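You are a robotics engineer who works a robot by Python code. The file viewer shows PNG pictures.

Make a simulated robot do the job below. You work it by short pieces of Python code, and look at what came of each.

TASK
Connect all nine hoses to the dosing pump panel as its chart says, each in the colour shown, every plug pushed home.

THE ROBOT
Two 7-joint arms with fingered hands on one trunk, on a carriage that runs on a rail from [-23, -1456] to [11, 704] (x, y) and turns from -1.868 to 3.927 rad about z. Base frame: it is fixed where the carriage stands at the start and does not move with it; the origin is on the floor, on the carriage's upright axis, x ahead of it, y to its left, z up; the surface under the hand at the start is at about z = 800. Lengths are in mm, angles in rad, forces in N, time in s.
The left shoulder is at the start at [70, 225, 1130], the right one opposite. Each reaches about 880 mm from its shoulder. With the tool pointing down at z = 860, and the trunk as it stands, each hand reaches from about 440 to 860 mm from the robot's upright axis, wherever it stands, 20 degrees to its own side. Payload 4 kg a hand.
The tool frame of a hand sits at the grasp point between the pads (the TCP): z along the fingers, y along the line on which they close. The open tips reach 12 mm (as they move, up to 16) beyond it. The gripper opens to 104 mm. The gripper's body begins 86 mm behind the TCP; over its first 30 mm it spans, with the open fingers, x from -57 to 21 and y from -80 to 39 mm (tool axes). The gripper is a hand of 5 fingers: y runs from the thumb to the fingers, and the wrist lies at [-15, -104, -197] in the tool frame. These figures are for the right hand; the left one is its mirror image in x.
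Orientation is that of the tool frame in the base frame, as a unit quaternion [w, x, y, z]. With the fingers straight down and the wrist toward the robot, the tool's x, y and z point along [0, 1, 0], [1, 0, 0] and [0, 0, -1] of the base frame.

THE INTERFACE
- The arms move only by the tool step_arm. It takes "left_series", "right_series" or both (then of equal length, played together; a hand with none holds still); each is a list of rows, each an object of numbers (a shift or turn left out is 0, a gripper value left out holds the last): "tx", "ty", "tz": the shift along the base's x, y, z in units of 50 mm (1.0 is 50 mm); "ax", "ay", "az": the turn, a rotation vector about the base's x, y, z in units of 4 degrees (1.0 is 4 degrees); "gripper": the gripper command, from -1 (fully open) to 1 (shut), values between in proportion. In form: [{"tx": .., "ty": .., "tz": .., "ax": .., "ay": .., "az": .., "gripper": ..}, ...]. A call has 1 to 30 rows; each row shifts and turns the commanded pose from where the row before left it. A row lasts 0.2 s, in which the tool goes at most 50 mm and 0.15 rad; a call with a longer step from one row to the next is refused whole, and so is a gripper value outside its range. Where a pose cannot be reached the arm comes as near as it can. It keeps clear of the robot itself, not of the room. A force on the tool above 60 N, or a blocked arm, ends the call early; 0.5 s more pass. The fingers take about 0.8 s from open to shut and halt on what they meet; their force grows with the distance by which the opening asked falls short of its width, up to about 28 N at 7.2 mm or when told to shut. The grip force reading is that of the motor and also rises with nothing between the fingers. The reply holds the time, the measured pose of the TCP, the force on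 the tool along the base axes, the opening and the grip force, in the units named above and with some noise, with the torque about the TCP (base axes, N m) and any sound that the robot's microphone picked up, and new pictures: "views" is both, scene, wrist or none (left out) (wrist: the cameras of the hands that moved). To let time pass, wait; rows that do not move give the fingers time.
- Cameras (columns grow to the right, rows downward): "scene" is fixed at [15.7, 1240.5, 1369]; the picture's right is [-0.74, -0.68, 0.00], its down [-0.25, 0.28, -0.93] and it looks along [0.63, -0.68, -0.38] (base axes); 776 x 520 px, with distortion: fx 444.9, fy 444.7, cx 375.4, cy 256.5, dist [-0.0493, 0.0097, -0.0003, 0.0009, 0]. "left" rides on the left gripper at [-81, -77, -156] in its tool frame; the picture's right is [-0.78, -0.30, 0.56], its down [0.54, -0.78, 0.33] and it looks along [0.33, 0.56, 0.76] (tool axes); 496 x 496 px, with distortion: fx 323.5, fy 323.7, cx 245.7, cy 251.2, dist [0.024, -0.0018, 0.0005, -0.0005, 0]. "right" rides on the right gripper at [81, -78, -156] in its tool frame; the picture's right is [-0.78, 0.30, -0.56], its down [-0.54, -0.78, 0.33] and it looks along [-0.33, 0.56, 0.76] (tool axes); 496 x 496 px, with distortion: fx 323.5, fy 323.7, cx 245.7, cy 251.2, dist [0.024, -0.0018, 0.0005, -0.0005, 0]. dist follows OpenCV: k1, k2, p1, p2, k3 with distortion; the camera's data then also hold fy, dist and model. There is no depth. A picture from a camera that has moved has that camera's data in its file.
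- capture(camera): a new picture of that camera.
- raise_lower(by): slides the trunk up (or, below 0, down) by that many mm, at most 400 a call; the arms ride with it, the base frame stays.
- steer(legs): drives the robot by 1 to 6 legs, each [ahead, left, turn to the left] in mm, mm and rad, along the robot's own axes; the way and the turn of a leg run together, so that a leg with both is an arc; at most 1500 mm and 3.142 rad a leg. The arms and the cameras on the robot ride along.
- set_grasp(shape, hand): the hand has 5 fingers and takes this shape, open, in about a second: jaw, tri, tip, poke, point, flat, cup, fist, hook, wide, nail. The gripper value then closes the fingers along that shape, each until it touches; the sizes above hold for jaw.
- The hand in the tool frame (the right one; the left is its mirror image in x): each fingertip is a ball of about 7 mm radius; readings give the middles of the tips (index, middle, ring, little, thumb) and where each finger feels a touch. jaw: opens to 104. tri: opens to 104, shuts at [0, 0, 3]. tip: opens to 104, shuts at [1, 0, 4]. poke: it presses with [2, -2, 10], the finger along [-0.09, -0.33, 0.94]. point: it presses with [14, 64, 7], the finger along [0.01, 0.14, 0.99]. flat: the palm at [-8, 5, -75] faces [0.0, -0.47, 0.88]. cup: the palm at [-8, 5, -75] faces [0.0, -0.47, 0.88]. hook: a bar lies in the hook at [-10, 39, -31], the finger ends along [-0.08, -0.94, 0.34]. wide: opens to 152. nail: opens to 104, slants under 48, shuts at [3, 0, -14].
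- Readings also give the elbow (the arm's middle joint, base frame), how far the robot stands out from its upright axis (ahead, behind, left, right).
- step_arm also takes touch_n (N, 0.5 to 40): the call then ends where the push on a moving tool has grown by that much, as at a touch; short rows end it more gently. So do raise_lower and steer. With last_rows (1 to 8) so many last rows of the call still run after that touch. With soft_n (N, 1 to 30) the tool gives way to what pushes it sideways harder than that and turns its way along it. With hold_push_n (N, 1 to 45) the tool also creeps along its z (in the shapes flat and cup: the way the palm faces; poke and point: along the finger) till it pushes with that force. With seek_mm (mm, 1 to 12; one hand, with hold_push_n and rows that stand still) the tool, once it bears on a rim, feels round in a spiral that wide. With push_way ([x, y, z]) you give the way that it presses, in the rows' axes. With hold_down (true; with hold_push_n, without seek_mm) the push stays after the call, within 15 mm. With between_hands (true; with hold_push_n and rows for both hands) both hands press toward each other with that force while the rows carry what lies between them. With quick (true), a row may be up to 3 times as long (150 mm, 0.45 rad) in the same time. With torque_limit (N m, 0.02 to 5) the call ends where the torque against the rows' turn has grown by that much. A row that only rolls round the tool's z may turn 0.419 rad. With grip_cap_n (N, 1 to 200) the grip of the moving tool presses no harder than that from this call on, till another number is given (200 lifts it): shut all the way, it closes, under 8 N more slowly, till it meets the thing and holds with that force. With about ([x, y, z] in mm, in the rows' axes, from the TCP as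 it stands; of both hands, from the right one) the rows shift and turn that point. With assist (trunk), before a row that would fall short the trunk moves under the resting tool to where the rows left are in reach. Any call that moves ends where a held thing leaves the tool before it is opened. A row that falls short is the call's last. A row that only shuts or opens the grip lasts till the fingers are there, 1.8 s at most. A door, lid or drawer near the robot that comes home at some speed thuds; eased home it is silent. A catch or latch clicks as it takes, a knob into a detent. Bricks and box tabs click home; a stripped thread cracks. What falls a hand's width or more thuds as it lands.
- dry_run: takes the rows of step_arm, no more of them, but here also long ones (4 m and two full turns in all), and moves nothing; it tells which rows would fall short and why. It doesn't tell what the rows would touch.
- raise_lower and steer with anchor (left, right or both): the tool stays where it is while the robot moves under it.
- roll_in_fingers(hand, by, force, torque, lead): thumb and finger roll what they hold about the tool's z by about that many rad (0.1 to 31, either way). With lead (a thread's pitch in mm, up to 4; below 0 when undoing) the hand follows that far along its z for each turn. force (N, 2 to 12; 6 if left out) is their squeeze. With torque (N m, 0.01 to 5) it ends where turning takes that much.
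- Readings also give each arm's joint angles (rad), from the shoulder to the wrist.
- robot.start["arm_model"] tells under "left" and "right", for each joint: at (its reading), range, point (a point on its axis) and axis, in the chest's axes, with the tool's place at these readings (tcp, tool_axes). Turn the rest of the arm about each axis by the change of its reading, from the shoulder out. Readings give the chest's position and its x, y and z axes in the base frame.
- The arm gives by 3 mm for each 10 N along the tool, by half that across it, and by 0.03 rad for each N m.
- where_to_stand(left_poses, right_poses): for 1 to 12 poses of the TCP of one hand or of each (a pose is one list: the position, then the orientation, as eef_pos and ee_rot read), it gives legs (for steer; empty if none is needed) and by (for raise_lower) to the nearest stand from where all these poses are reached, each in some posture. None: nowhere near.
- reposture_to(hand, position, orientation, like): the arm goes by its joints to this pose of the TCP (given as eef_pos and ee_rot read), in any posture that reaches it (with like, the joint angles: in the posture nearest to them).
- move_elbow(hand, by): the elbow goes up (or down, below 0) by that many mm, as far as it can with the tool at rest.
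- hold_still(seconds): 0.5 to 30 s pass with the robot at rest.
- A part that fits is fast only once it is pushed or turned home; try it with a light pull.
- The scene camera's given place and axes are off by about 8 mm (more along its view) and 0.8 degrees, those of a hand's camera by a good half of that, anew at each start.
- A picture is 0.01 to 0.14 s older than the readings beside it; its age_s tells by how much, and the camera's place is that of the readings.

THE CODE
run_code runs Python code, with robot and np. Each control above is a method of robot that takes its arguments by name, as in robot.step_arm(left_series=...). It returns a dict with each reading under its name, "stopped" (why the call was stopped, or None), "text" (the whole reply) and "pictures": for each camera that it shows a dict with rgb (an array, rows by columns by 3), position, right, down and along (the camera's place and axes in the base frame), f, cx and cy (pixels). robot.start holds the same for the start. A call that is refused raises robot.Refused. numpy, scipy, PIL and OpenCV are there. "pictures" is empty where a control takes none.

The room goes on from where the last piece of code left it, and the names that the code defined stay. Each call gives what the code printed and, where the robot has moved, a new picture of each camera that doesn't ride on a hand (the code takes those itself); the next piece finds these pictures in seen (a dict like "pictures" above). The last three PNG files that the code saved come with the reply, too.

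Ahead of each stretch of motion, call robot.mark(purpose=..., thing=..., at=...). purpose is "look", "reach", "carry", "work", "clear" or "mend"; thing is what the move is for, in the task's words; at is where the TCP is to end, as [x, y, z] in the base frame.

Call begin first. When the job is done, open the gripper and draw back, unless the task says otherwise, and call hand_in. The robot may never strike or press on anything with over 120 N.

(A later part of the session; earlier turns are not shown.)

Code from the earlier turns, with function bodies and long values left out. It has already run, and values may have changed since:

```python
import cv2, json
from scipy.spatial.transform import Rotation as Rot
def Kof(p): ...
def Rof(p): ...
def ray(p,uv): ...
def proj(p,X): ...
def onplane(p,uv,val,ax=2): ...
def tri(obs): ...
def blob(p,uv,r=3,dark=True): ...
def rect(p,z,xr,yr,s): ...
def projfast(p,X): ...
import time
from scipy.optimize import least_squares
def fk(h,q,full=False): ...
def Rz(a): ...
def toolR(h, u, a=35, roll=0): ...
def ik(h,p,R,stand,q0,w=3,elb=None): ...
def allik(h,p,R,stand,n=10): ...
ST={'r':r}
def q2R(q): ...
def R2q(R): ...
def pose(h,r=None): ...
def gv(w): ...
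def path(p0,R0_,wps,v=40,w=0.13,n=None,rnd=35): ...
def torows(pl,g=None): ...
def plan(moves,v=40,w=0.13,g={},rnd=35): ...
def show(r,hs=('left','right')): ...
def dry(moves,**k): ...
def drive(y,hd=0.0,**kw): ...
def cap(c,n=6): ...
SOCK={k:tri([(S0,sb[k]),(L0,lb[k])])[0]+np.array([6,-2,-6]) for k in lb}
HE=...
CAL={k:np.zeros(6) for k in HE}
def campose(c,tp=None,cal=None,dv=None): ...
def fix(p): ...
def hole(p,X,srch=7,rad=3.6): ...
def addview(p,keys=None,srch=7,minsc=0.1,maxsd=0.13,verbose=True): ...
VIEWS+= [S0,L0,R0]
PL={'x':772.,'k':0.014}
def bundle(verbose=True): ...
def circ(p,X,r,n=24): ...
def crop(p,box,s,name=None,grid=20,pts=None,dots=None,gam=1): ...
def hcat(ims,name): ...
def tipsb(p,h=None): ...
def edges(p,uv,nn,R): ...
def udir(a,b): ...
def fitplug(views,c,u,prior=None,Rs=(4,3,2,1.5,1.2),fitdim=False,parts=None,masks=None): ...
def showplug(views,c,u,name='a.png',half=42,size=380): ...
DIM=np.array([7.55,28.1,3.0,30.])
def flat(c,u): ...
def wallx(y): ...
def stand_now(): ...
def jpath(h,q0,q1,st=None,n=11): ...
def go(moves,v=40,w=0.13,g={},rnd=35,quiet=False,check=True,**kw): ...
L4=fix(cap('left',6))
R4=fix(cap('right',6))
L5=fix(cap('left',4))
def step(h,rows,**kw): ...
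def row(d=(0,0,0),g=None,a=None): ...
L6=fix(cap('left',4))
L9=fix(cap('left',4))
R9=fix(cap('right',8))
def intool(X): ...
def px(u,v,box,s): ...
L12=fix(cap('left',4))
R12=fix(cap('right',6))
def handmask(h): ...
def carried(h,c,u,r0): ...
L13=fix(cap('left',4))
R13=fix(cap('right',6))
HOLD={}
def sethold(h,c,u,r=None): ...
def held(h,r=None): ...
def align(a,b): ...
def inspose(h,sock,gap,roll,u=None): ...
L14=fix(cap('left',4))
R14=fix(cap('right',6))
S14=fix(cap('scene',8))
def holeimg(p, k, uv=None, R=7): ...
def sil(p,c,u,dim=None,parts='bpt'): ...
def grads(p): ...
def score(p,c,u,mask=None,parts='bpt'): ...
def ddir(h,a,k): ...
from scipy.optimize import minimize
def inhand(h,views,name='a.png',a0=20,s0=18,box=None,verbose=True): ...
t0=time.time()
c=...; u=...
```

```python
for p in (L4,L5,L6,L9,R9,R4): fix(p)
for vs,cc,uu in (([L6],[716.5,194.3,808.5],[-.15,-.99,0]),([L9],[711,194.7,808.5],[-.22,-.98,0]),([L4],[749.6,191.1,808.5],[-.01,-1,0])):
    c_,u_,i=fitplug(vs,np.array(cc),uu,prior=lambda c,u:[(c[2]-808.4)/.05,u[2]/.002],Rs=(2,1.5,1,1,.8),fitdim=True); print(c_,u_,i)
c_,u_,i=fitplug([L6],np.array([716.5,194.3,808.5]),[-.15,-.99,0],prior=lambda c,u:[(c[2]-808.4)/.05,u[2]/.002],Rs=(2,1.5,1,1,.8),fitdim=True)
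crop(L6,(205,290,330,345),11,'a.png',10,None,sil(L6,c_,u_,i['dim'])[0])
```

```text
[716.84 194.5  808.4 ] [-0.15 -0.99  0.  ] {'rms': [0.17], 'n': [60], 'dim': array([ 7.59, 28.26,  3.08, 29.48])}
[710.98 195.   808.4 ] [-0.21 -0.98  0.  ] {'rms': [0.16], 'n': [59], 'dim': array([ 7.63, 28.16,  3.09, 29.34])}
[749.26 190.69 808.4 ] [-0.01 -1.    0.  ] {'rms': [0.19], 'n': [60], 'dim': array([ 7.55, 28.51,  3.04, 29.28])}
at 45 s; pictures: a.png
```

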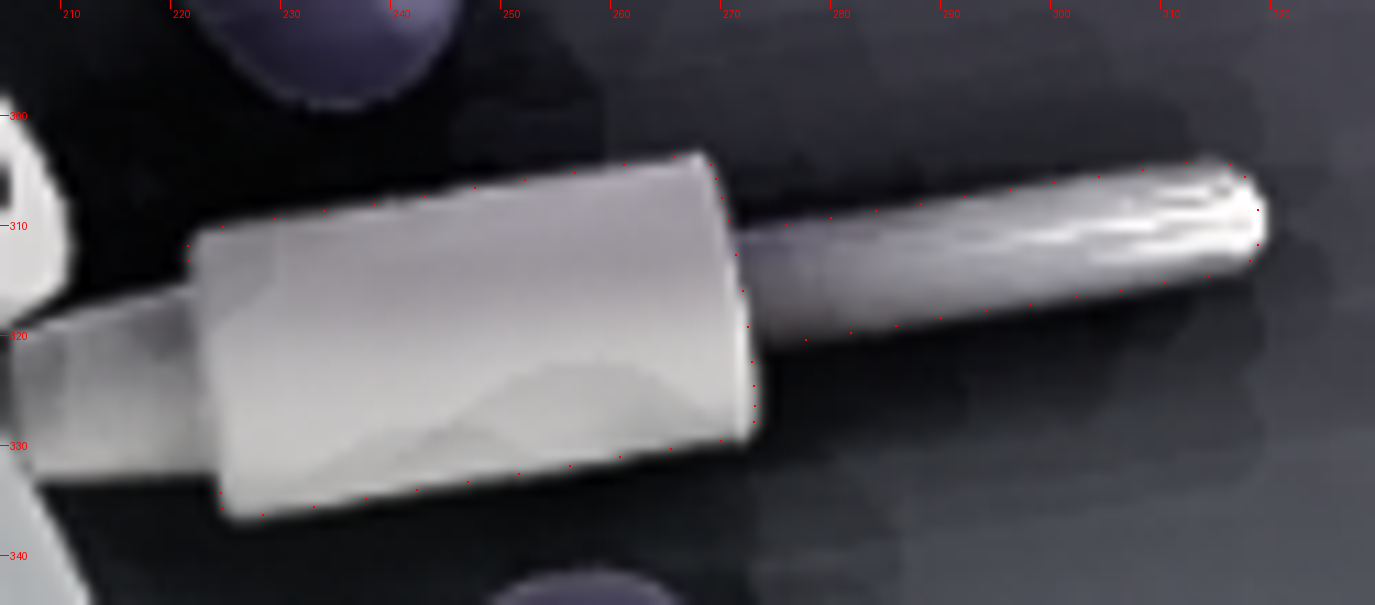

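```python
DIM=np.array([7.55,28.2,3.05,29.4]);LP=29.4
def inhand(h,views,name='a.png',a0=18,s0=18,verbose=True,tipuv=None,leans=(7,11,15,19,23,27),extra=None):
    p=views[0];T=tipsb(p,h);mid=(T[0]+T[4])/2;P_,R_=pose(h,p['r'])
    def cu(x):
        u=R_@ddir(h,x[0],x[1]); e2=R_[:,1]; e3=np.cross(u,e2); e3*=np.sign(e3@R_[:,2]); return mid+x[2]*u+x[3]*e2+x[4]*e3,u
    def prior(x): return np.r_[(x[3]-.6)/.7,x[4]/.8,x[1]/12,(x[0]-a0)/15]
    def gamma(c,u): return (p['position']-c)@u/np.linalg.norm(p['position']-c)
    c,u=cu([a0,-2,s0,.6,0]); mk=handmask(h)(p,sil(p,c,u)[2],None); cand=[]
    mb=mk.copy(); mb[35:]*=.4
    for k in np.arange(-16,12.1,1):
        for s in np.arange(s0-5,s0+5.1,.6):
            for oy in (-1.0,-.3,.4,1.1,1.8):
                x=[a0,k,s,oy,0]; cand.append((score(p,*cu(x),mb),x))
    cand.sort(key=lambda t:-t[0]); x0=np.array(cand[0][1],float); res=[]
    c,u=cu(x0); tuv=proj(p,c+LP*u) if tipuv is None else np.array(tipuv); ruv=proj(p,c)
    for a in leans:
        o=least_squares(lambda y:np.r_[(proj(p,cu([a,y[0],y[1],y[2],0])[0]+LP*cu([a,y[0],y[1],y[2],0])[1])-tuv)*(.5 if tipuv is None else 2),proj(p,cu([a,y[0],y[1],y[2],0])[0])-ruv,(y[2]-.6)/.7],x0[1:4]); x=np.r_[a,o.x,0]
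        for R in (2,1.5,1,1):
            c,u=cu(x); pa=['bptF' if gamma(c,u)>.09 else 'bpt']+['bpt']*(len(views)-1); TT=[]
            for v,q in zip(views,pa):
                uv,nn,A=sil(v,c,u,None,q); e,w=edges(v,uv,nn,R); w=w*handmask(h)(v,A,uv)*v.get('wt',1); TT.append((e,nn,w))
            def f(x):
                c,u=cu(x); r=np.concatenate([((sil(v,c,u,None,q)[0]-e)*nn).sum(1)*w/.3 for v,q,(e,nn,w) in zip(views,pa,TT)])
                return np.r_[np.sign(r)*np.sqrt(np.log1p((r/1.3)**2))*1.3*.7,prior(x),extra(c,u) if extra else []]
            x=least_squares(f,x,method='lm',x_scale=[1,1,.5,.5,.5],max_nfev=60).x
        c,u=cu(x); s=score(p,c,u,mk)+sum(score(v,c,u,handmask(h)(v,sil(v,c,u)[2],None))*v.get('wt',1) for v in views[1:])
        if gamma(c,u)>.06: m2=np.zeros(len(mk)+8);m2[31:39]=1; s+=score(p,c,u,m2,'bptF')*min(1,(gamma(c,u)-.06)/.04)*.7
        res.append((-s+.5*(prior(x)**2).sum()+(.5*(np.array(extra(c,u))**2).sum() if extra else 0),x))
    res.sort(key=lambda t:t[0]); x=res[0][1]; c,u=cu(x)
    if verbose:
        print('  alts',[(round(float(-f),1),round(float(y[0]),1)) for f,y in res])
        print('tip',c+LP*u,'pitch %.1f yaw %.1f'%(np.degrees(np.arcsin(u[2])),np.degrees(np.arctan2(u[1],u[0]))),'| lean,skew,grip,oy,oz',x)
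    if name:
        m=proj(p,c+2*u)
        ims=[crop(p,(m[0]-62,m[1]-42,m[0]+68,m[1]+42) if h=='left' else (m[0]-68,m[1]-42,m[0]+62,m[1]+42),6,None,20,None,sil(p,c,u,None,'bptF' if gamma(c,u)>.06 else 'bpt')[0])]
        hcat(ims+showplug(views[1:],c,u,None,size=500),name)
    return c,u
def sethold(h,c,u,r=None):
    P_,R_=pose(h,r); HOLD[h]=(R_.T@(c+LP*u-P_),R_.T@u)
def held(h,r=None):
    P_,R_=pose(h,r); t,ut=HOLD[h]; u=R_@ut; return P_+R_@t-LP*u,u
t0=time.time()
for vs in ([L12,R12],[L12],[L13,R13],[L13],[L14]): c,u=inhand('left',vs)
print(time.time()-t0)
```

```text
alts [(113.0, 20.4), (112.8, 23.4), (112.8, 23.4), (112.8, 23.4), (112.8, 23.4), (99.9, 14.5)]
tip [688.2  173.41 851.26] pitch 4.6 yaw -102.4 | lean,skew,grip,oy,oz [20.38 -2.75 17.82  1.1   0.53]
  alts [(83.9, 20.9), (81.9, 23.6), (81.9, 23.6), (81.9, 23.6), (76.6, 15.2), (62.6, 26.9)]
tip [688.22 173.49 851.18] pitch 4.1 yaw -102.3 | lean,skew,grip,oy,oz [20.9  -2.62 17.73  1.    0.18]
  alts [(113.1, 18.6), (111.5, 20.0), (107.9, 23.5), (107.9, 23.5), (107.9, 23.5), (94.3, 14.0)]
tip [680.7  179.4  861.93] pitch 6.4 yaw -103.7 | lean,skew,grip,oy,oz [18.62 -3.85 18.1   0.72  0.65]
  alts [(84.7, 18.7), (76.0, 17.2), (75.6, 23.9), (75.6, 23.9), (75.5, 23.9), (75.5, 23.9)]
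tip [680.71 179.43 862.  ] pitch 6.4 yaw -103.7 | lean,skew,grip,oy,oz [18.65 -3.81 18.08  0.7   0.56]
  alts [(71.6, 15.9), (71.6, 15.9), (71.5, 15.9), (71.5, 15.9), (68.3, 20.0), (58.5, 32.1)]
tip [740.5  615.73 996.26] pitch 3.7 yaw -0.5 | lean,skew,grip,oy,oz [15.92 -3.59 17.6   0.42  0.11]
26.512635231018066
at 45 s; pictures: a.png
```

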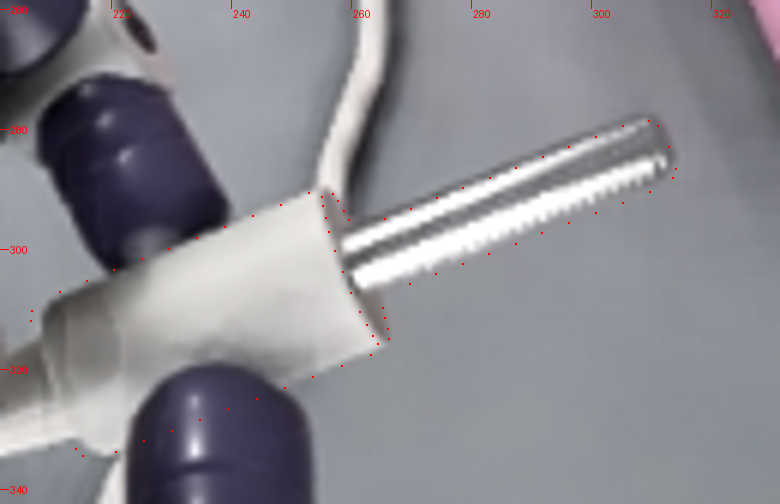

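```python
def lookpose(h,campos,yaw,a=35,pitch=0):
    sg=1 if h=='right' else -1
    R=Rz(np.radians(yaw))@Rot.from_rotvec([0,-np.radians(pitch),0]).as_matrix()@toolR(h,[0,sg,0],a); return np.array(campos,float)-R@HE[h][0],R
Pl,Rl=lookpose('right',[440,120,1280],35,35,8); print(Pl)
t,Rc=campose('right',(Pl,Rl)); v=dict(R14);v['position']=t;v['right'],v['down'],v['along']=Rc; print(proj(v,[SOCK[k] for k in ('A','WAT','BLE','PER')]))
robot.mark(purpose="look",thing="pin of the held plug",at=Pl.round().tolist())
r=go({'right':[(Pl,Rl)]})
R15=fix(cap('right',10));L15=fix(cap('left',4))
addview(R15,srch=5)
m=proj(R15,c)
hcat([crop(R15,(0,0,496,496),1.4,None,50),crop(R15,(m[0]-30,m[1]-30,m[0]+40,m[1]+30),11,None,10,None,sil(R15,c,u)[0])],'a.png')
```

```text
[ 509.87  197.16 1118.3 ]
[[217.41 120.78]
 [236.92 206.08]
 [295.39 254.83]
 [353.36 306.95]]
right [ 509.4  197.1 1119.1] F [ 0.1  0.3 -0.4] w 103.9 gf 0.1 q [ 1.5   0.93 -1.32  1.93 -1.31  0.82 -2.65] elb [ 294. -228. 1194.]
  | left_touch: [[-2.7, 5.7, -12.4], -, -, -, [-3.4, -7.7, -14.5]]
  | right joints allow a turn about the tool's z of: [6.283, -0.175]
  err [-0.47 -0.06  0.8 ] 0.24
right {'A': [-3.2, 1.6], 'B': [-2.7, 1.7], 'C': [-2.2, 1.8], 'D': [-2.1, 1.6], 'FL': [-2.5, 1.9], 'P3I': [-1.8, 1.7], 'WAT': [-3.1, 2.9], 'P2I': [-3.8, 1.3], 'P2O': [-4.0, 1.7]}
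at 47 s; pictures: scene, a.png
```

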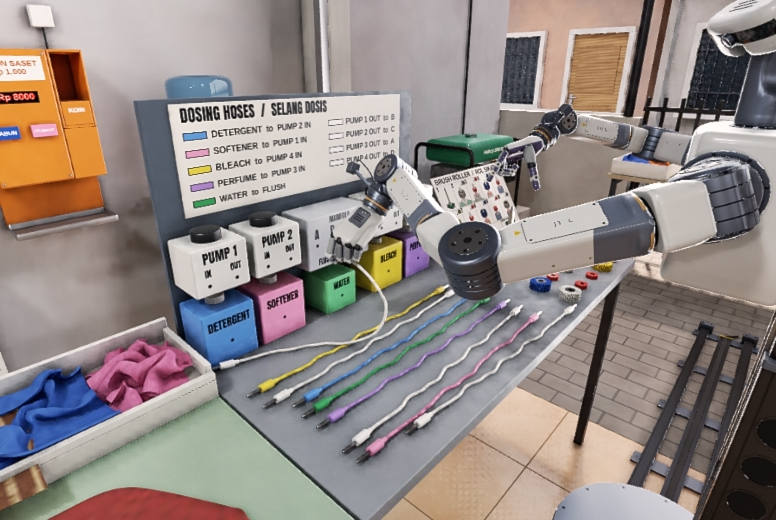

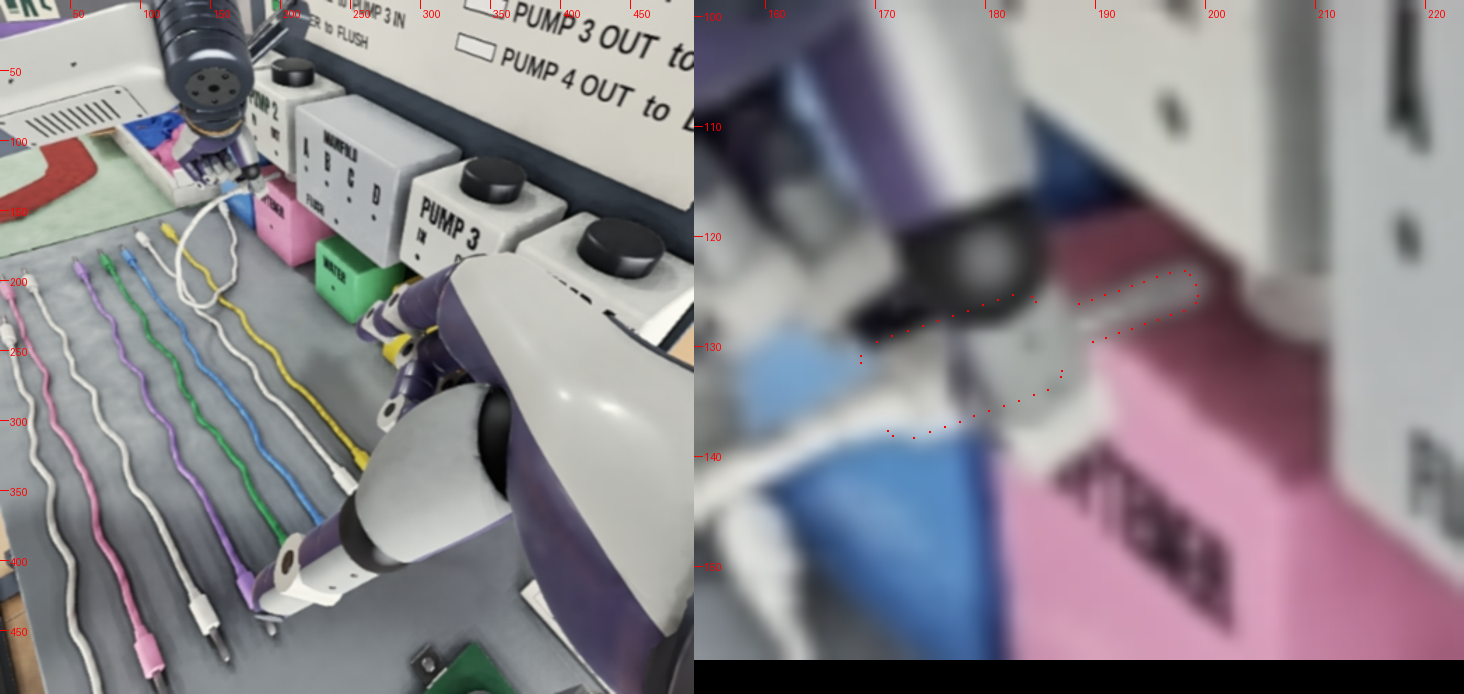

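```python
bundle(False); print(CAL,PL,SOCK['A'],R15['dv']); fix(L15); L15['dv']=L14['dv']; fix(L15)
c,u=inhand('left',[L15],name=None)
def leanscan(h,p,v,c,u,name='a.png',dts=(-6,-3,0,3,6)):
    # slide the tip along the hand camera's ray and mark it in the second view
    tip=c+LP*u; ry=tip-p['position']; ry/=np.linalg.norm(ry); m=proj(v,tip); sc=v['f']/np.linalg.norm(tip-v['position']); hh=int(26*sc)+2
    return crop(v,(m[0]-hh,m[1]-hh,m[0]+hh,m[1]+hh),600/(2*hh),name,5,proj(v,[tip-2.5*u+d*ry for d in dts]),sil(v,c,u,None,'pt')[0])
leanscan('left',L15,R15,c,u)
tip=c+LP*u; ry=tip-L15['position']; ry/=np.linalg.norm(ry); mid=c-17.6*u
for d in np.arange(-6,6.1,1):
    u_=tip+d*ry-mid;u_/=np.linalg.norm(u_); print(d,round(score(R15,tip+d*ry-LP*u_,u_,None,'pt'),1),end='; ')
```

```text
{'left': array([-3.43,  2.81,  1.58, -1.17, -6.99, -3.58]), 'right': array([-4.66,  1.85,  1.55, -1.14,  1.46,  3.59]), 'scene': array([ 2.73,  1.33, -4.96, -0.69,  1.05, -1.27])} {'x': np.float64(779.0970366152202), 'k': np.float64(0.015487344659204033)} [780.14 613.63 995.53] [-0.32  0.11 -0.1   0.6   0.87  1.24]
  alts [(71.1, 16.3), (71.0, 16.4), (70.8, 16.3), (70.6, 16.3), (67.2, 20.7), (66.0, 28.7)]
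tip [740.47 616.03 995.86] pitch 3.4 yaw -0.2 | lean,skew,grip,oy,oz [16.27 -3.37 17.63  0.5   0.31]
-6.0 17.6; -5.0 20.7; -4.0 23.7; -3.0 29.6; -2.0 31.4; -1.0 31.4; 0.0 29.0; 1.0 25.7; 2.0 20.4; 3.0 13.5; 4.0 7.8; 5.0 6.4; 6.0 7.0;
at 47 s; pictures: a.png
```

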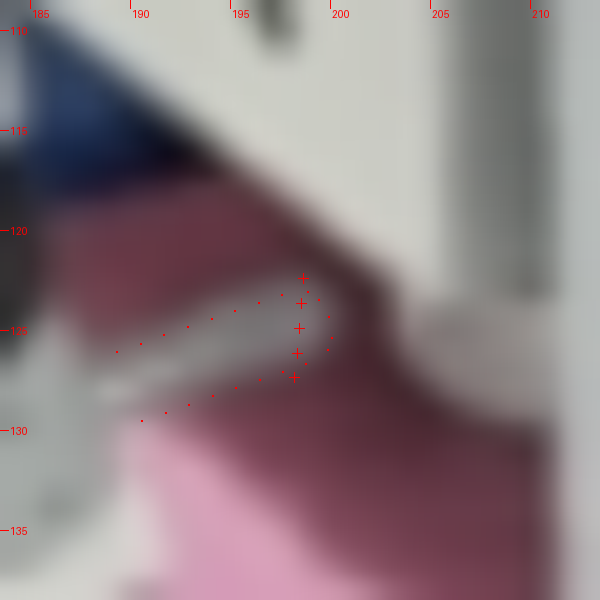

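```python
def slide(p,c,u,d,s=17.6):
    tip=c+LP*u; ry=tip-p['position']; ry/=np.linalg.norm(ry); u_=tip+d*ry-(c-s*u);u_/=np.linalg.norm(u_); return tip+d*ry-LP*u_,u_
c,u=slide(L15,c,u,-1.5); sethold('left',c,u,L15['r'])
NW=np.array([1,-PL['k'],0]);NW/=np.linalg.norm(NW)
def rel(h,sock,c=None,u=None):
    if c is None: c,u=held(h)
    d=c+LP*u-SOCK[sock]; ey=np.array([-NW[1],NW[0],0])
    return np.array([d@NW,d@ey,d[2]]),np.degrees([u@ey,u[2]])
Pt,Rt=inspose('left','A',6,5)
robot.mark(purpose="carry",thing="white hose, plug to manifold A",at=Pt.round().tolist())
r=go({'left':[(Pt,Rt)]},v=12,w=0.04); print(rel('left','A'))
R16=fix(cap('right',10));L16=fix(cap('left',4)); R16['dv']=R15['dv'];fix(R16)
c,u=inhand('left',[L16],name='b.png'); print(rel('left','A',c,u))
def scan(p,v,c,u):
    ds=np.arange(-8,8.1,.5); sc=np.array([score(v,*slide(p,c,u,d),None,'pt') for d in ds]); w=np.clip(sc-(sc.max()-4),0,None); d=(w*ds).sum()/w.sum()
    print('scan',round(d,1),sc[::2].round().astype(int)); return d
d=scan(L16,R16,c,u); c,u=slide(L16,c,u,d); print(rel('left','A',c,u))
leanscan('left',L16,R16,c,u);
```

```text
left [727.9 613.8 983.6] F [ 0.  -0.2  0.5] w 8.5 gf 7.7 q [ 1.26  0.48 -0.95  1.    0.45 -1.8   1.95] elb [ 374.  621. 1119.]
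  | left_touch: [[-2.9, 5.5, -12.9], -, -, -, [-3.4, -8.0, -13.7]]
  | left joints allow a turn about the tool's z of: [2.967, -0.524]
  err [-0.22 -0.44  2.61] 0.07
(array([-6.21, -0.39,  2.61]), array([ 0.05, -0.  ]))
  alts [(66.6, 15.0), (66.5, 15.0), (66.5, 15.0), (66.5, 15.0), (65.8, 18.0), (48.1, 31.0)]
tip [773.9  615.08 997.29] pitch -0.6 yaw 1.5 | lean,skew,grip,oy,oz [15.   -1.76 17.6   0.37  0.67]
(array([-6.27,  1.35,  1.76]), array([ 2.37, -0.61]))
scan -0.2 [ 4  4  8 12 16 19 21 23 24 23 19 13 11 13 14 13 13]
(array([-6.26,  1.29,  1.94]), array([ 2.29, -0.39]))
at 48 s; pictures: scene, b.png, a.png
```

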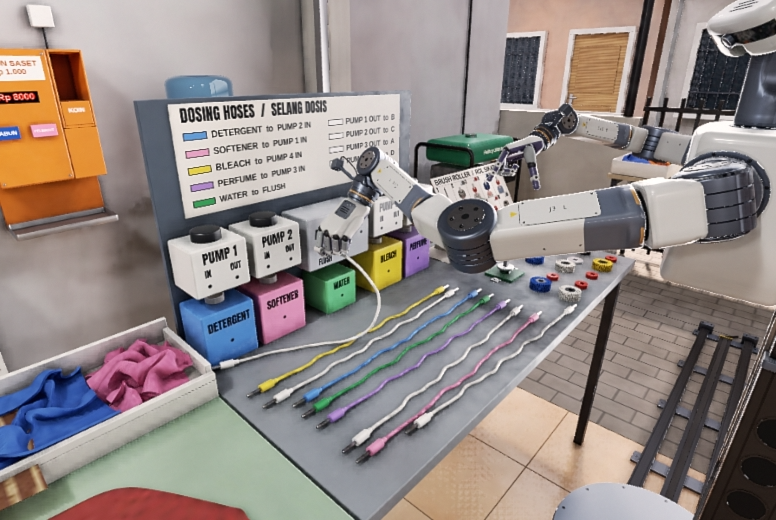

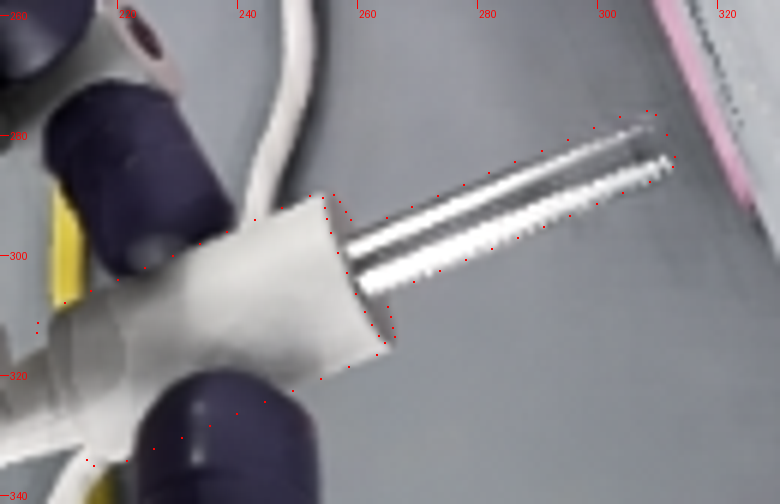

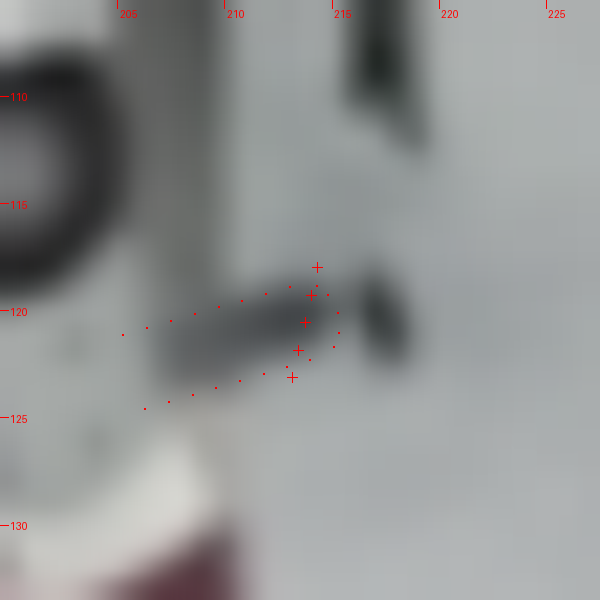

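```python
sethold('left',c,u,L16['r'])
robot.mark(purpose="work",thing="white hose plug into manifold A",at=(pose('left')[0]+35*NW).round().tolist())
r=step('left',[row((1,-.6,-1.0)),row((1,-.4,-.8))]); print(rel('left','A'))
e,_=rel('left','A')
r=step('left',[row((2,-e[1]*.7+.35,-e[2]*.7))]+[row(2.5*NW)]*5,touch_n=2); show(r,['left']); print(rel('left','A'))
R17=fix(cap('right',6));L17=fix(cap('left',3)); R17['dv']=R15['dv'];fix(R17)
c,u=held('left');m=proj(R17,SOCK['A'])
hcat([crop(L17,(190,250,330,350),5,None,20,None,sil(L17,c,u)[0]),crop(R17,(m[0]-25,m[1]-15,m[0]+10,m[1]+15),16,None,5,m,sil(R17,c,u,None,'pt')[0])],'a.png')
```

```text
(array([-3.07,  1.64,  0.44]), array([ 2.29, -0.39]))
left [743.5 612.5 981.9] F [-0.8  0.   0. ] w 8.5 gf 6.6 q [ 1.29  0.43 -0.95  0.89  0.44 -1.75  1.93] elb [ 379.  607. 1124.]
  | left_touch: [[-3.2, 5.7, -12.9], -, -, -, [-2.9, -8.4, -14.2]]
  | left joints allow a turn about the tool's z of: [2.793, -0.349]
(array([9.35, 0.32, 0.23]), array([ 2.41, -0.4 ]))
at 51 s; pictures: scene, a.png
```

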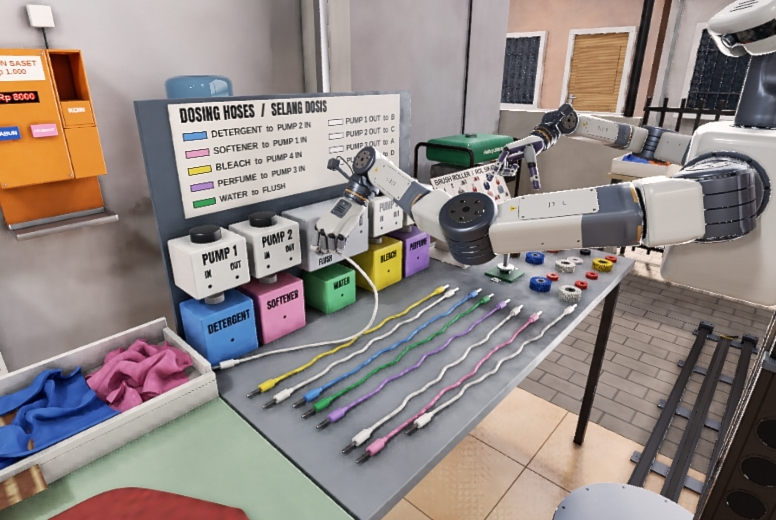

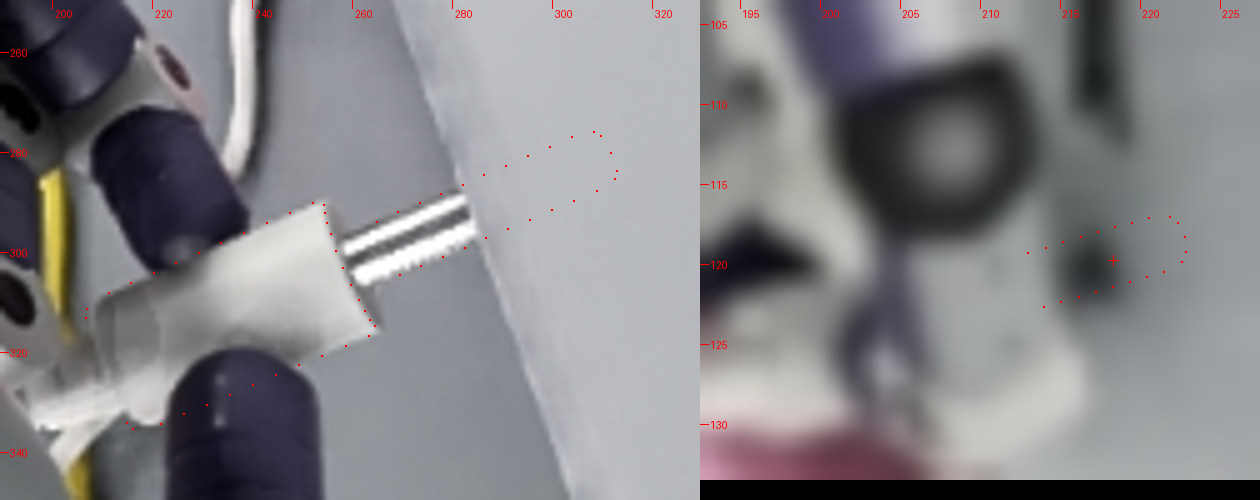

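```python
r=step('left',[row(3.5*NW)]*4,touch_n=3); show(r,['left']); print(rel('left','A')[0])
for i in range(5):
    r=step('left',[row(2*NW),row(),row()]); F=np.array(r['left_ft_force']); print(rel('left','A')[0],F,r['left_finger_force'],r['left_gripper_width'],np.array(r['left_fingertips'])[[0,4]].tolist(),[l for l in r['text'].split('\n') if 'sound' in l or 'click' in l or 'heard' in l or 'touch' in l])
    if -F[0]>6 or 'click' in r['text']: break
print(r['text'])
R17=fix(cap('right',6));L17=fix(cap('left',3));S17=fix(cap('scene',6))
c,u=held('left');m=proj(R17,SOCK['A']);n=proj(S17,SOCK['A'])
hcat([crop(L17,(170,240,310,360),4.5,None,20,None,sil(L17,c,u)[0]),crop(R17,(m[0]-35,m[1]-20,m[0]+10,m[1]+20),11,None,5,m),crop(S17,(n[0]-10,n[1]-20,n[0]+35,n[1]+20),10,None,5,n)],'a.png')
```

```text
STOPPED: stopped in row 3 (left hand): the force on the tool changed by as much as was asked; the commanded pose now lies on the row's line, as far along as the tool got
left [746.2 612.4 982. ] F [ 0.   1.4 -1.3] w 9.3 gf 11.0 q [ 1.29  0.42 -0.95  0.87  0.43 -1.74  1.92] elb [ 381.  603. 1126.]
  | left_touch: [[-3.7, 6.1, -13.0], -, -, -, [-0.7, -7.4, -14.4]]
  | left joints allow a turn about the tool's z of: [2.793, -0.349]
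  | stopped in row 3 (left hand): the force on the tool changed by as much as was asked; the commanded pose now lies on the row's line, as far along as the tool got
[12.06  0.17  0.34]
[14.27  0.92  1.05] [-3.1 -0.1 -1.3] 14.7 8.9 [[-4.7, 10.1, -14.2], [-1.5, -13.3, -14.9]] ['left_touch: [[-3.9, 5.8, -13.5], -, -, -, [-1.7, -7.7, -13.9]]']
[15.76  1.57  0.56] [-3.4  1.2  0.9] 14.6 8.6 [[-3.6, 9.7, -14.2], [-1.5, -13.3, -14.9]] ['left_touch: [[-2.7, 6.3, -13.7], -, -, -, [-1.8, -7.6, -14.3]]']
[16.59 -0.12  0.26] [-3.7  1.  -0.5] 15.2 8.6 [[-3.6, 9.7, -14.2], [-1.5, -13.3, -14.9]] ['left_touch: [[-2.8, 5.7, -11.8], -, -, -, [-1.5, -8.5, -14.2]]']
[18.17  1.11  1.26] [-5.7  0.4 -0.5] 14.9 8.6 [[-3.6, 9.7, -14.2], [-1.5, -13.3, -14.9]] ['left_touch: [[-2.4, 5.7, -12.8], -, -, -, [-2.9, -8.0, -14.2]]']
[19.77  1.33  0.26] [-8.3  0.8  0.4] 15.7 8.6 [[-3.6, 9.7, -14.2], [-1.5, -13.3, -14.9]] ['left_touch: [[-3.8, 5.6, -13.0], -, -, -, [-2.6, -8.0, -14.4]]']
time: 56.0
left_eef_pos: [753.9, 613.6, 982.0]
left_ee_rot: [0.124, -0.032, 0.991, -0.042]
left_ft_force: [-8.3, 0.8, 0.4]
left_mean force: [-7.77, 0.98, -0.29]
left_wrist_torque: [-0.01, -0.11, 0.03]
left_gripper_width: 8.6
left_finger_force: 15.7
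left_shape: nail
left_fingertips: [[-3.6, 9.7, -14.2], [8.7, -1.7, -59.2], [25.7, -3.2, -65.1], [37.3, -5.6, -70.4], [-1.5, -13.3, -14.9]]
left_touch: [[-3.8, 5.6, -13.0], -, -, -, [-2.6, -8.0, -14.4]]
left_joint angles: [1.312, 0.394, -0.955, 0.798, 0.428, -1.707, 1.901]
left_elbow: [389.6, 594.7, 1131.4]
right_eef_pos: [508.4, 196.5, 1120.5]
right_ee_rot: [-0.234, 0.422, 0.854, 0.197]
right_ft_force: [-0.2, 0.0, -0.4]
right_mean force: [0.22, -0.07, 0.1]
right_wrist_torque: [0.0, 0.01, 0.01]
right_gripper_width: 103.9
right_finger_force: 0.1
right_shape: tip
right_fingertips: [[0.7, 57.4, 2.0], [-8.9, -3.2, -47.8], [-25.0, -6.4, -54.6], [-37.1, -8.4, -60.6], [0.2, -59.6, 1.9]]
right_joint angles: [1.506, 0.927, -1.323, 1.932, -1.316, 0.819, -2.649]
right_elbow: [293.7, -231.8, 1196.5]
left joints allow a turn about the tool's z of: [2.793, -0.349]
trunk travel left (down, up): [-697.0, 243.0]
robot x, y, heading: [5.8, 256.9, -0.0]
stands out: [758.0, 228.0, 670.0, 1933.0]
chest position: [2.1, 255.4, 1200.7]
chest axes: [[1.0, -0.0032, 0.0013], [0.0032, 1.0, -0.0002], [-0.0013, 0.0002, 1.0]]
at 56 s; pictures: scene, a.png
```

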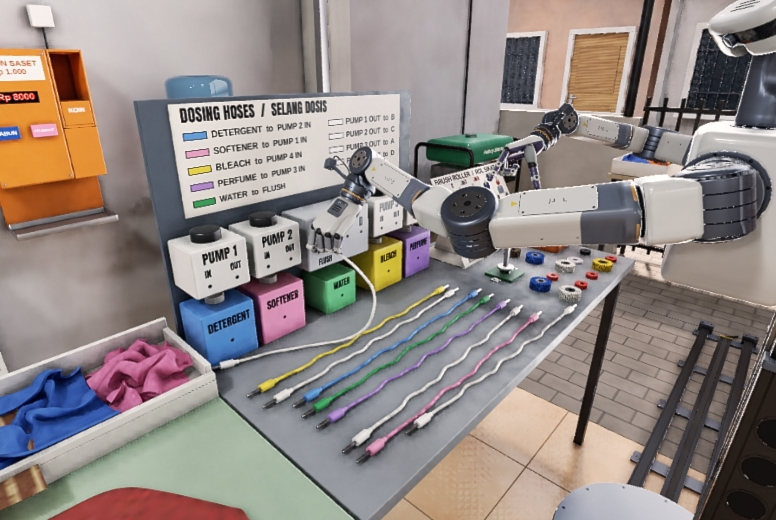

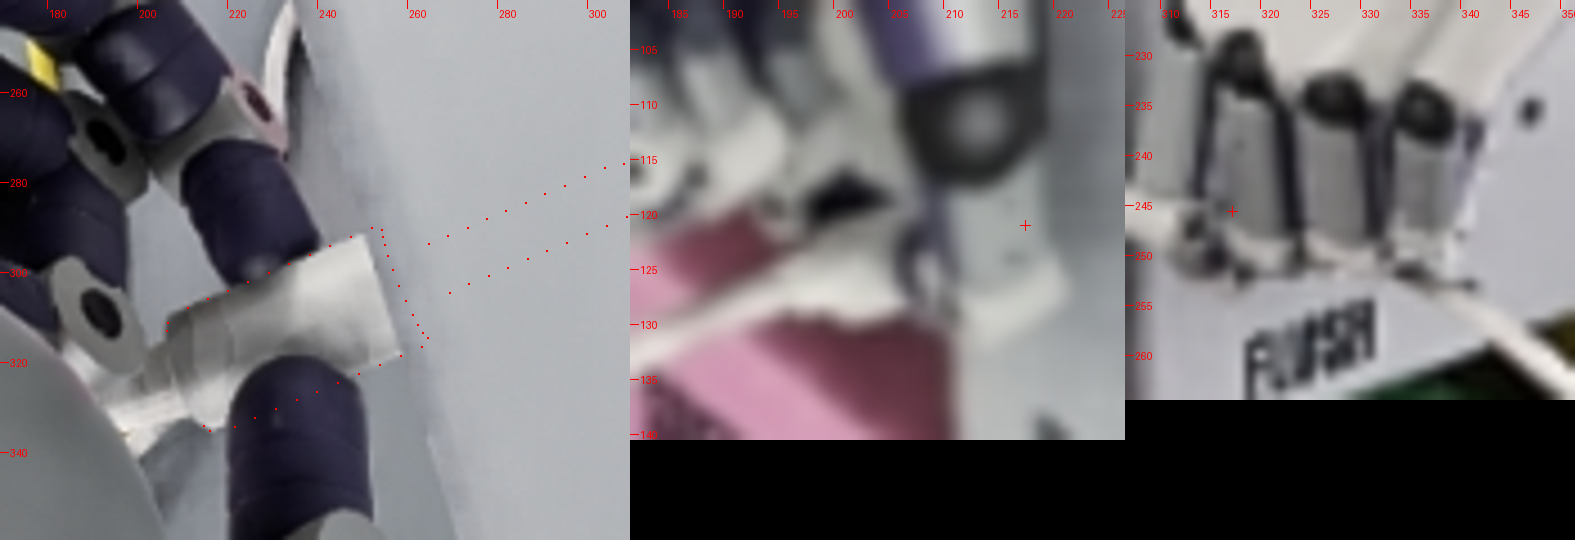

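```python
def notes(r):
    known=('time','left_','right_','trunk travel','robot x','stands out','chest ','left joints','right joints')
    return [l for l in r['text'].split('\n') if not l.startswith(known)]
for i in range(7):
    r=step('left',[row(2*NW,g=0),row(),row()],grip_cap_n=24); F=np.array(r['left_mean force']); print(rel('left','A')[0],F,r['left_wrist_torque'],r['left_finger_force'],np.array(r['left_fingertips'])[[0,4]].tolist(),r.get('left_touch'),notes(r))
    if -F[0]>17 or notes(r): break
R17=fix(cap('right',6));L17=fix(cap('left',3));S17=fix(cap('scene',6))
c,u=held('left');m=proj(R17,SOCK['A']);n=proj(S17,SOCK['A'])
hcat([crop(L17,(170,240,310,360),4.5,None,20,None,sil(L17,c,u)[0]),crop(R17,(m[0]-35,m[1]-20,m[0]+10,m[1]+20),11,None,5,m),crop(S17,(n[0]-10,n[1]-20,n[0]+35,n[1]+20),10,None,5,n)],'a.png')
```

```text
[21.14  1.24  1.35] [-10.7    0.44  -1.69] [-0.03, -0.14, -0.01] 23.9 [[-2.9, 9.5, -14.0], [-1.5, -13.3, -14.9]] [[-2.4, 5.9, -12.0], None, None, None, [-2.8, -8.2, -13.2]] []
[23.45  0.97  0.75] [-12.49  -0.05  -1.32] [0.04, -0.15, -0.02] 24.4 [[-2.9, 9.5, -14.0], [-1.4, -13.1, -15.5]] [[-2.4, 6.7, -12.6], None, None, None, [-2.0, -7.7, -12.5]] []
[25.54  1.31 -0.05] [-9.31  0.35 -0.44] [0.0, -0.15, 0.02] 24.3 [[-2.9, 9.5, -14.0], [-1.4, -13.1, -15.5]] [[-2.3, 6.1, -11.7], None, None, None, [-2.1, -7.1, -13.1]] []
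[26.35  0.82  1.45] [-9.9   0.83 -1.27] [-0.01, -0.17, -0.01] 24.0 [[-2.9, 9.5, -14.0], [-1.4, -13.1, -15.5]] [[-1.9, 6.1, -11.3], None, None, None, [-2.2, -8.1, -12.4]] []
[28.74  1.47  1.46] [-9.14  0.16 -0.41] [0.03, -0.13, 0.01] 24.0 [[-2.9, 9.5, -14.0], [-1.4, -13.1, -15.5]] [[-2.4, 6.1, -11.6], None, None, None, [-1.8, -8.1, -13.6]] []
[31.33  2.21  0.76] [-9.55  0.7  -1.44] [-0.01, -0.15, -0.03] 24.3 [[-4.2, 10.1, -14.2], [-1.7, -13.2, -14.7]] [[-1.3, 5.6, -11.6], None, None, None, [-1.9, -7.8, -12.6]] ['heard: snap']
at 60 s; pictures: scene, a.png
```

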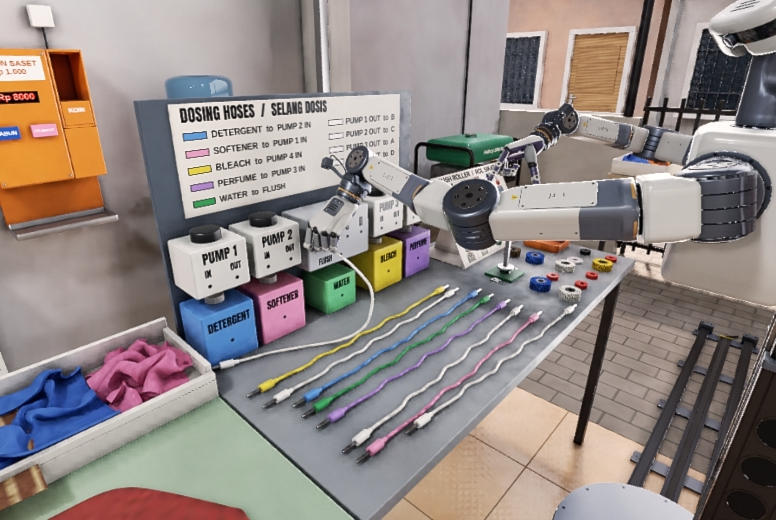

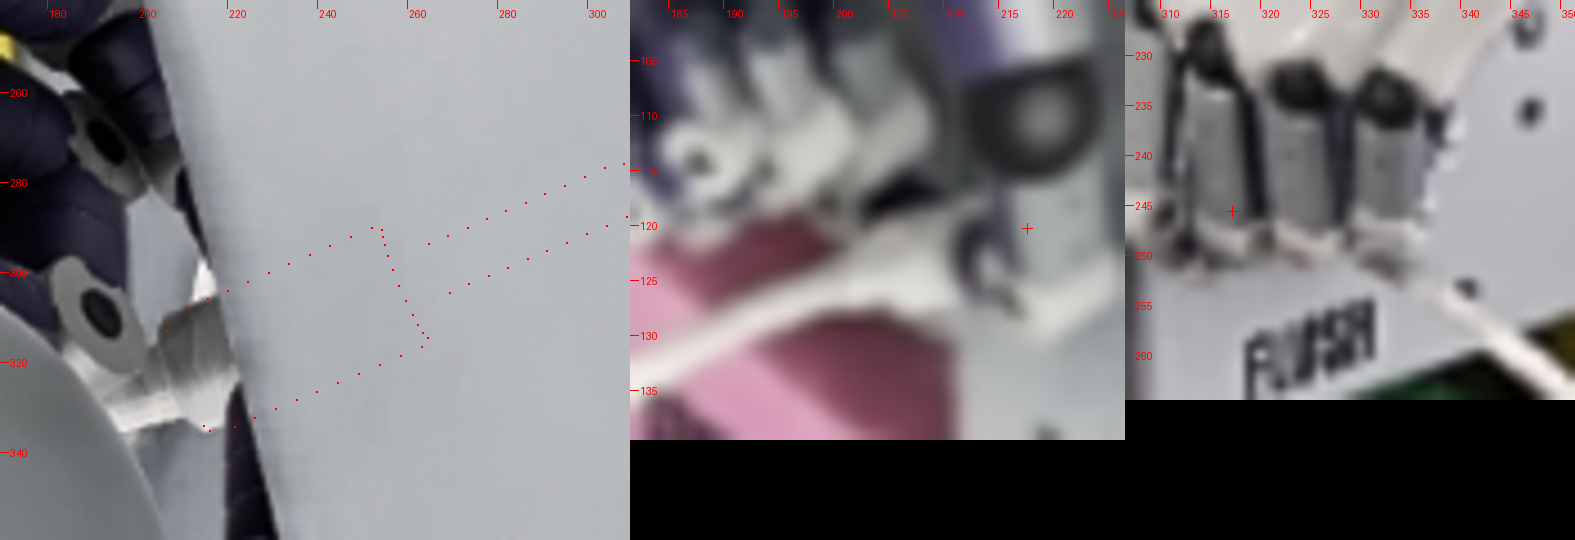

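```python
r=step('left',[row(2*NW),row(),row()]); print(rel('left','A')[0],r['left_mean force'],notes(r))
r=step('left',[row(-3*NW),row(-3*NW),row(-2*NW),row(),row()]); print(rel('left','A')[0],r['left_mean force'],notes(r))
```

```text
[31.76  2.3   0.86] [-13.12, 0.24, -3.15] []
[29.64  1.48  0.96] [1.33, 2.94, 0.02] []
at 62 s; pictures: scene
```

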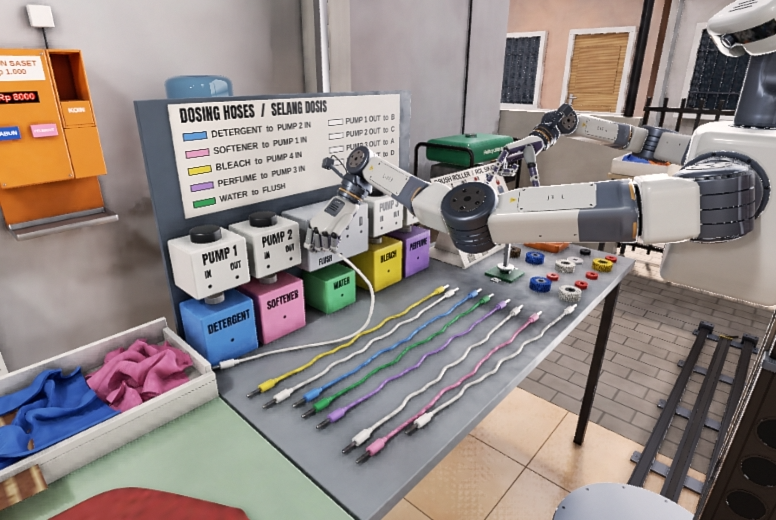

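```python
r=step('left',[row(-2.5*NW),row(),row()]); print(rel('left','A')[0],r['left_mean force'],notes(r))
assert rel('left','A')[0][0]>27.5 and r['left_mean force'][0]>3
P_,R_=pose('left')
robot.mark(purpose="clear",thing="white hose plug in A",at=(P_+[-70,-10,60]).round().tolist())
r=step('left',[row(2*NW,g=28),row(g=28)])
r=go({'left':[(P_+[-12,0,25],None),(P_+[-75,-15,65],None)]},v=25,rnd=15)
R18=fix(cap('right',8));L18=fix(cap('left',4));S18=fix(cap('scene',8))
cA=SOCK['A'];m=proj(R18,cA);n=proj(S18,cA);l=proj(L18,cA)
hcat([crop(L18,(l[0]-80,l[1]-50,l[0]+30,l[1]+50),5,None,20,None,sil(L18,cA,NW,None,'b')[0]),crop(R18,(m[0]-35,m[1]-20,m[0]+10,m[1]+20),11,None,5,None,sil(R18,cA,NW,None,'b')[0]),crop(S18,(n[0]-10,n[1]-20,n[0]+35,n[1]+20),10,None,5,None,sil(S18,cA,NW,None,'b')[0])],'a.png')
rect(S18,806,(280,900),(50,1000),1.4).save('b.png')
```

```text
[29.25  1.21  0.87] [4.31, 2.49, -0.02] []
left [ 688.8  599.  1047.2] F [-0.9 -0.1 -0.1] w 28.9 gf 0.0 q [ 1.31  0.57 -0.95  1.26  0.55 -2.01  2.  ] elb [ 364.  650. 1135.]
  | left joints allow a turn about the tool's z of: [3.665, -1.047]
  err [ 0.4  0.2 -0.3]
at 65 s; pictures: scene, a.png, b.png
```

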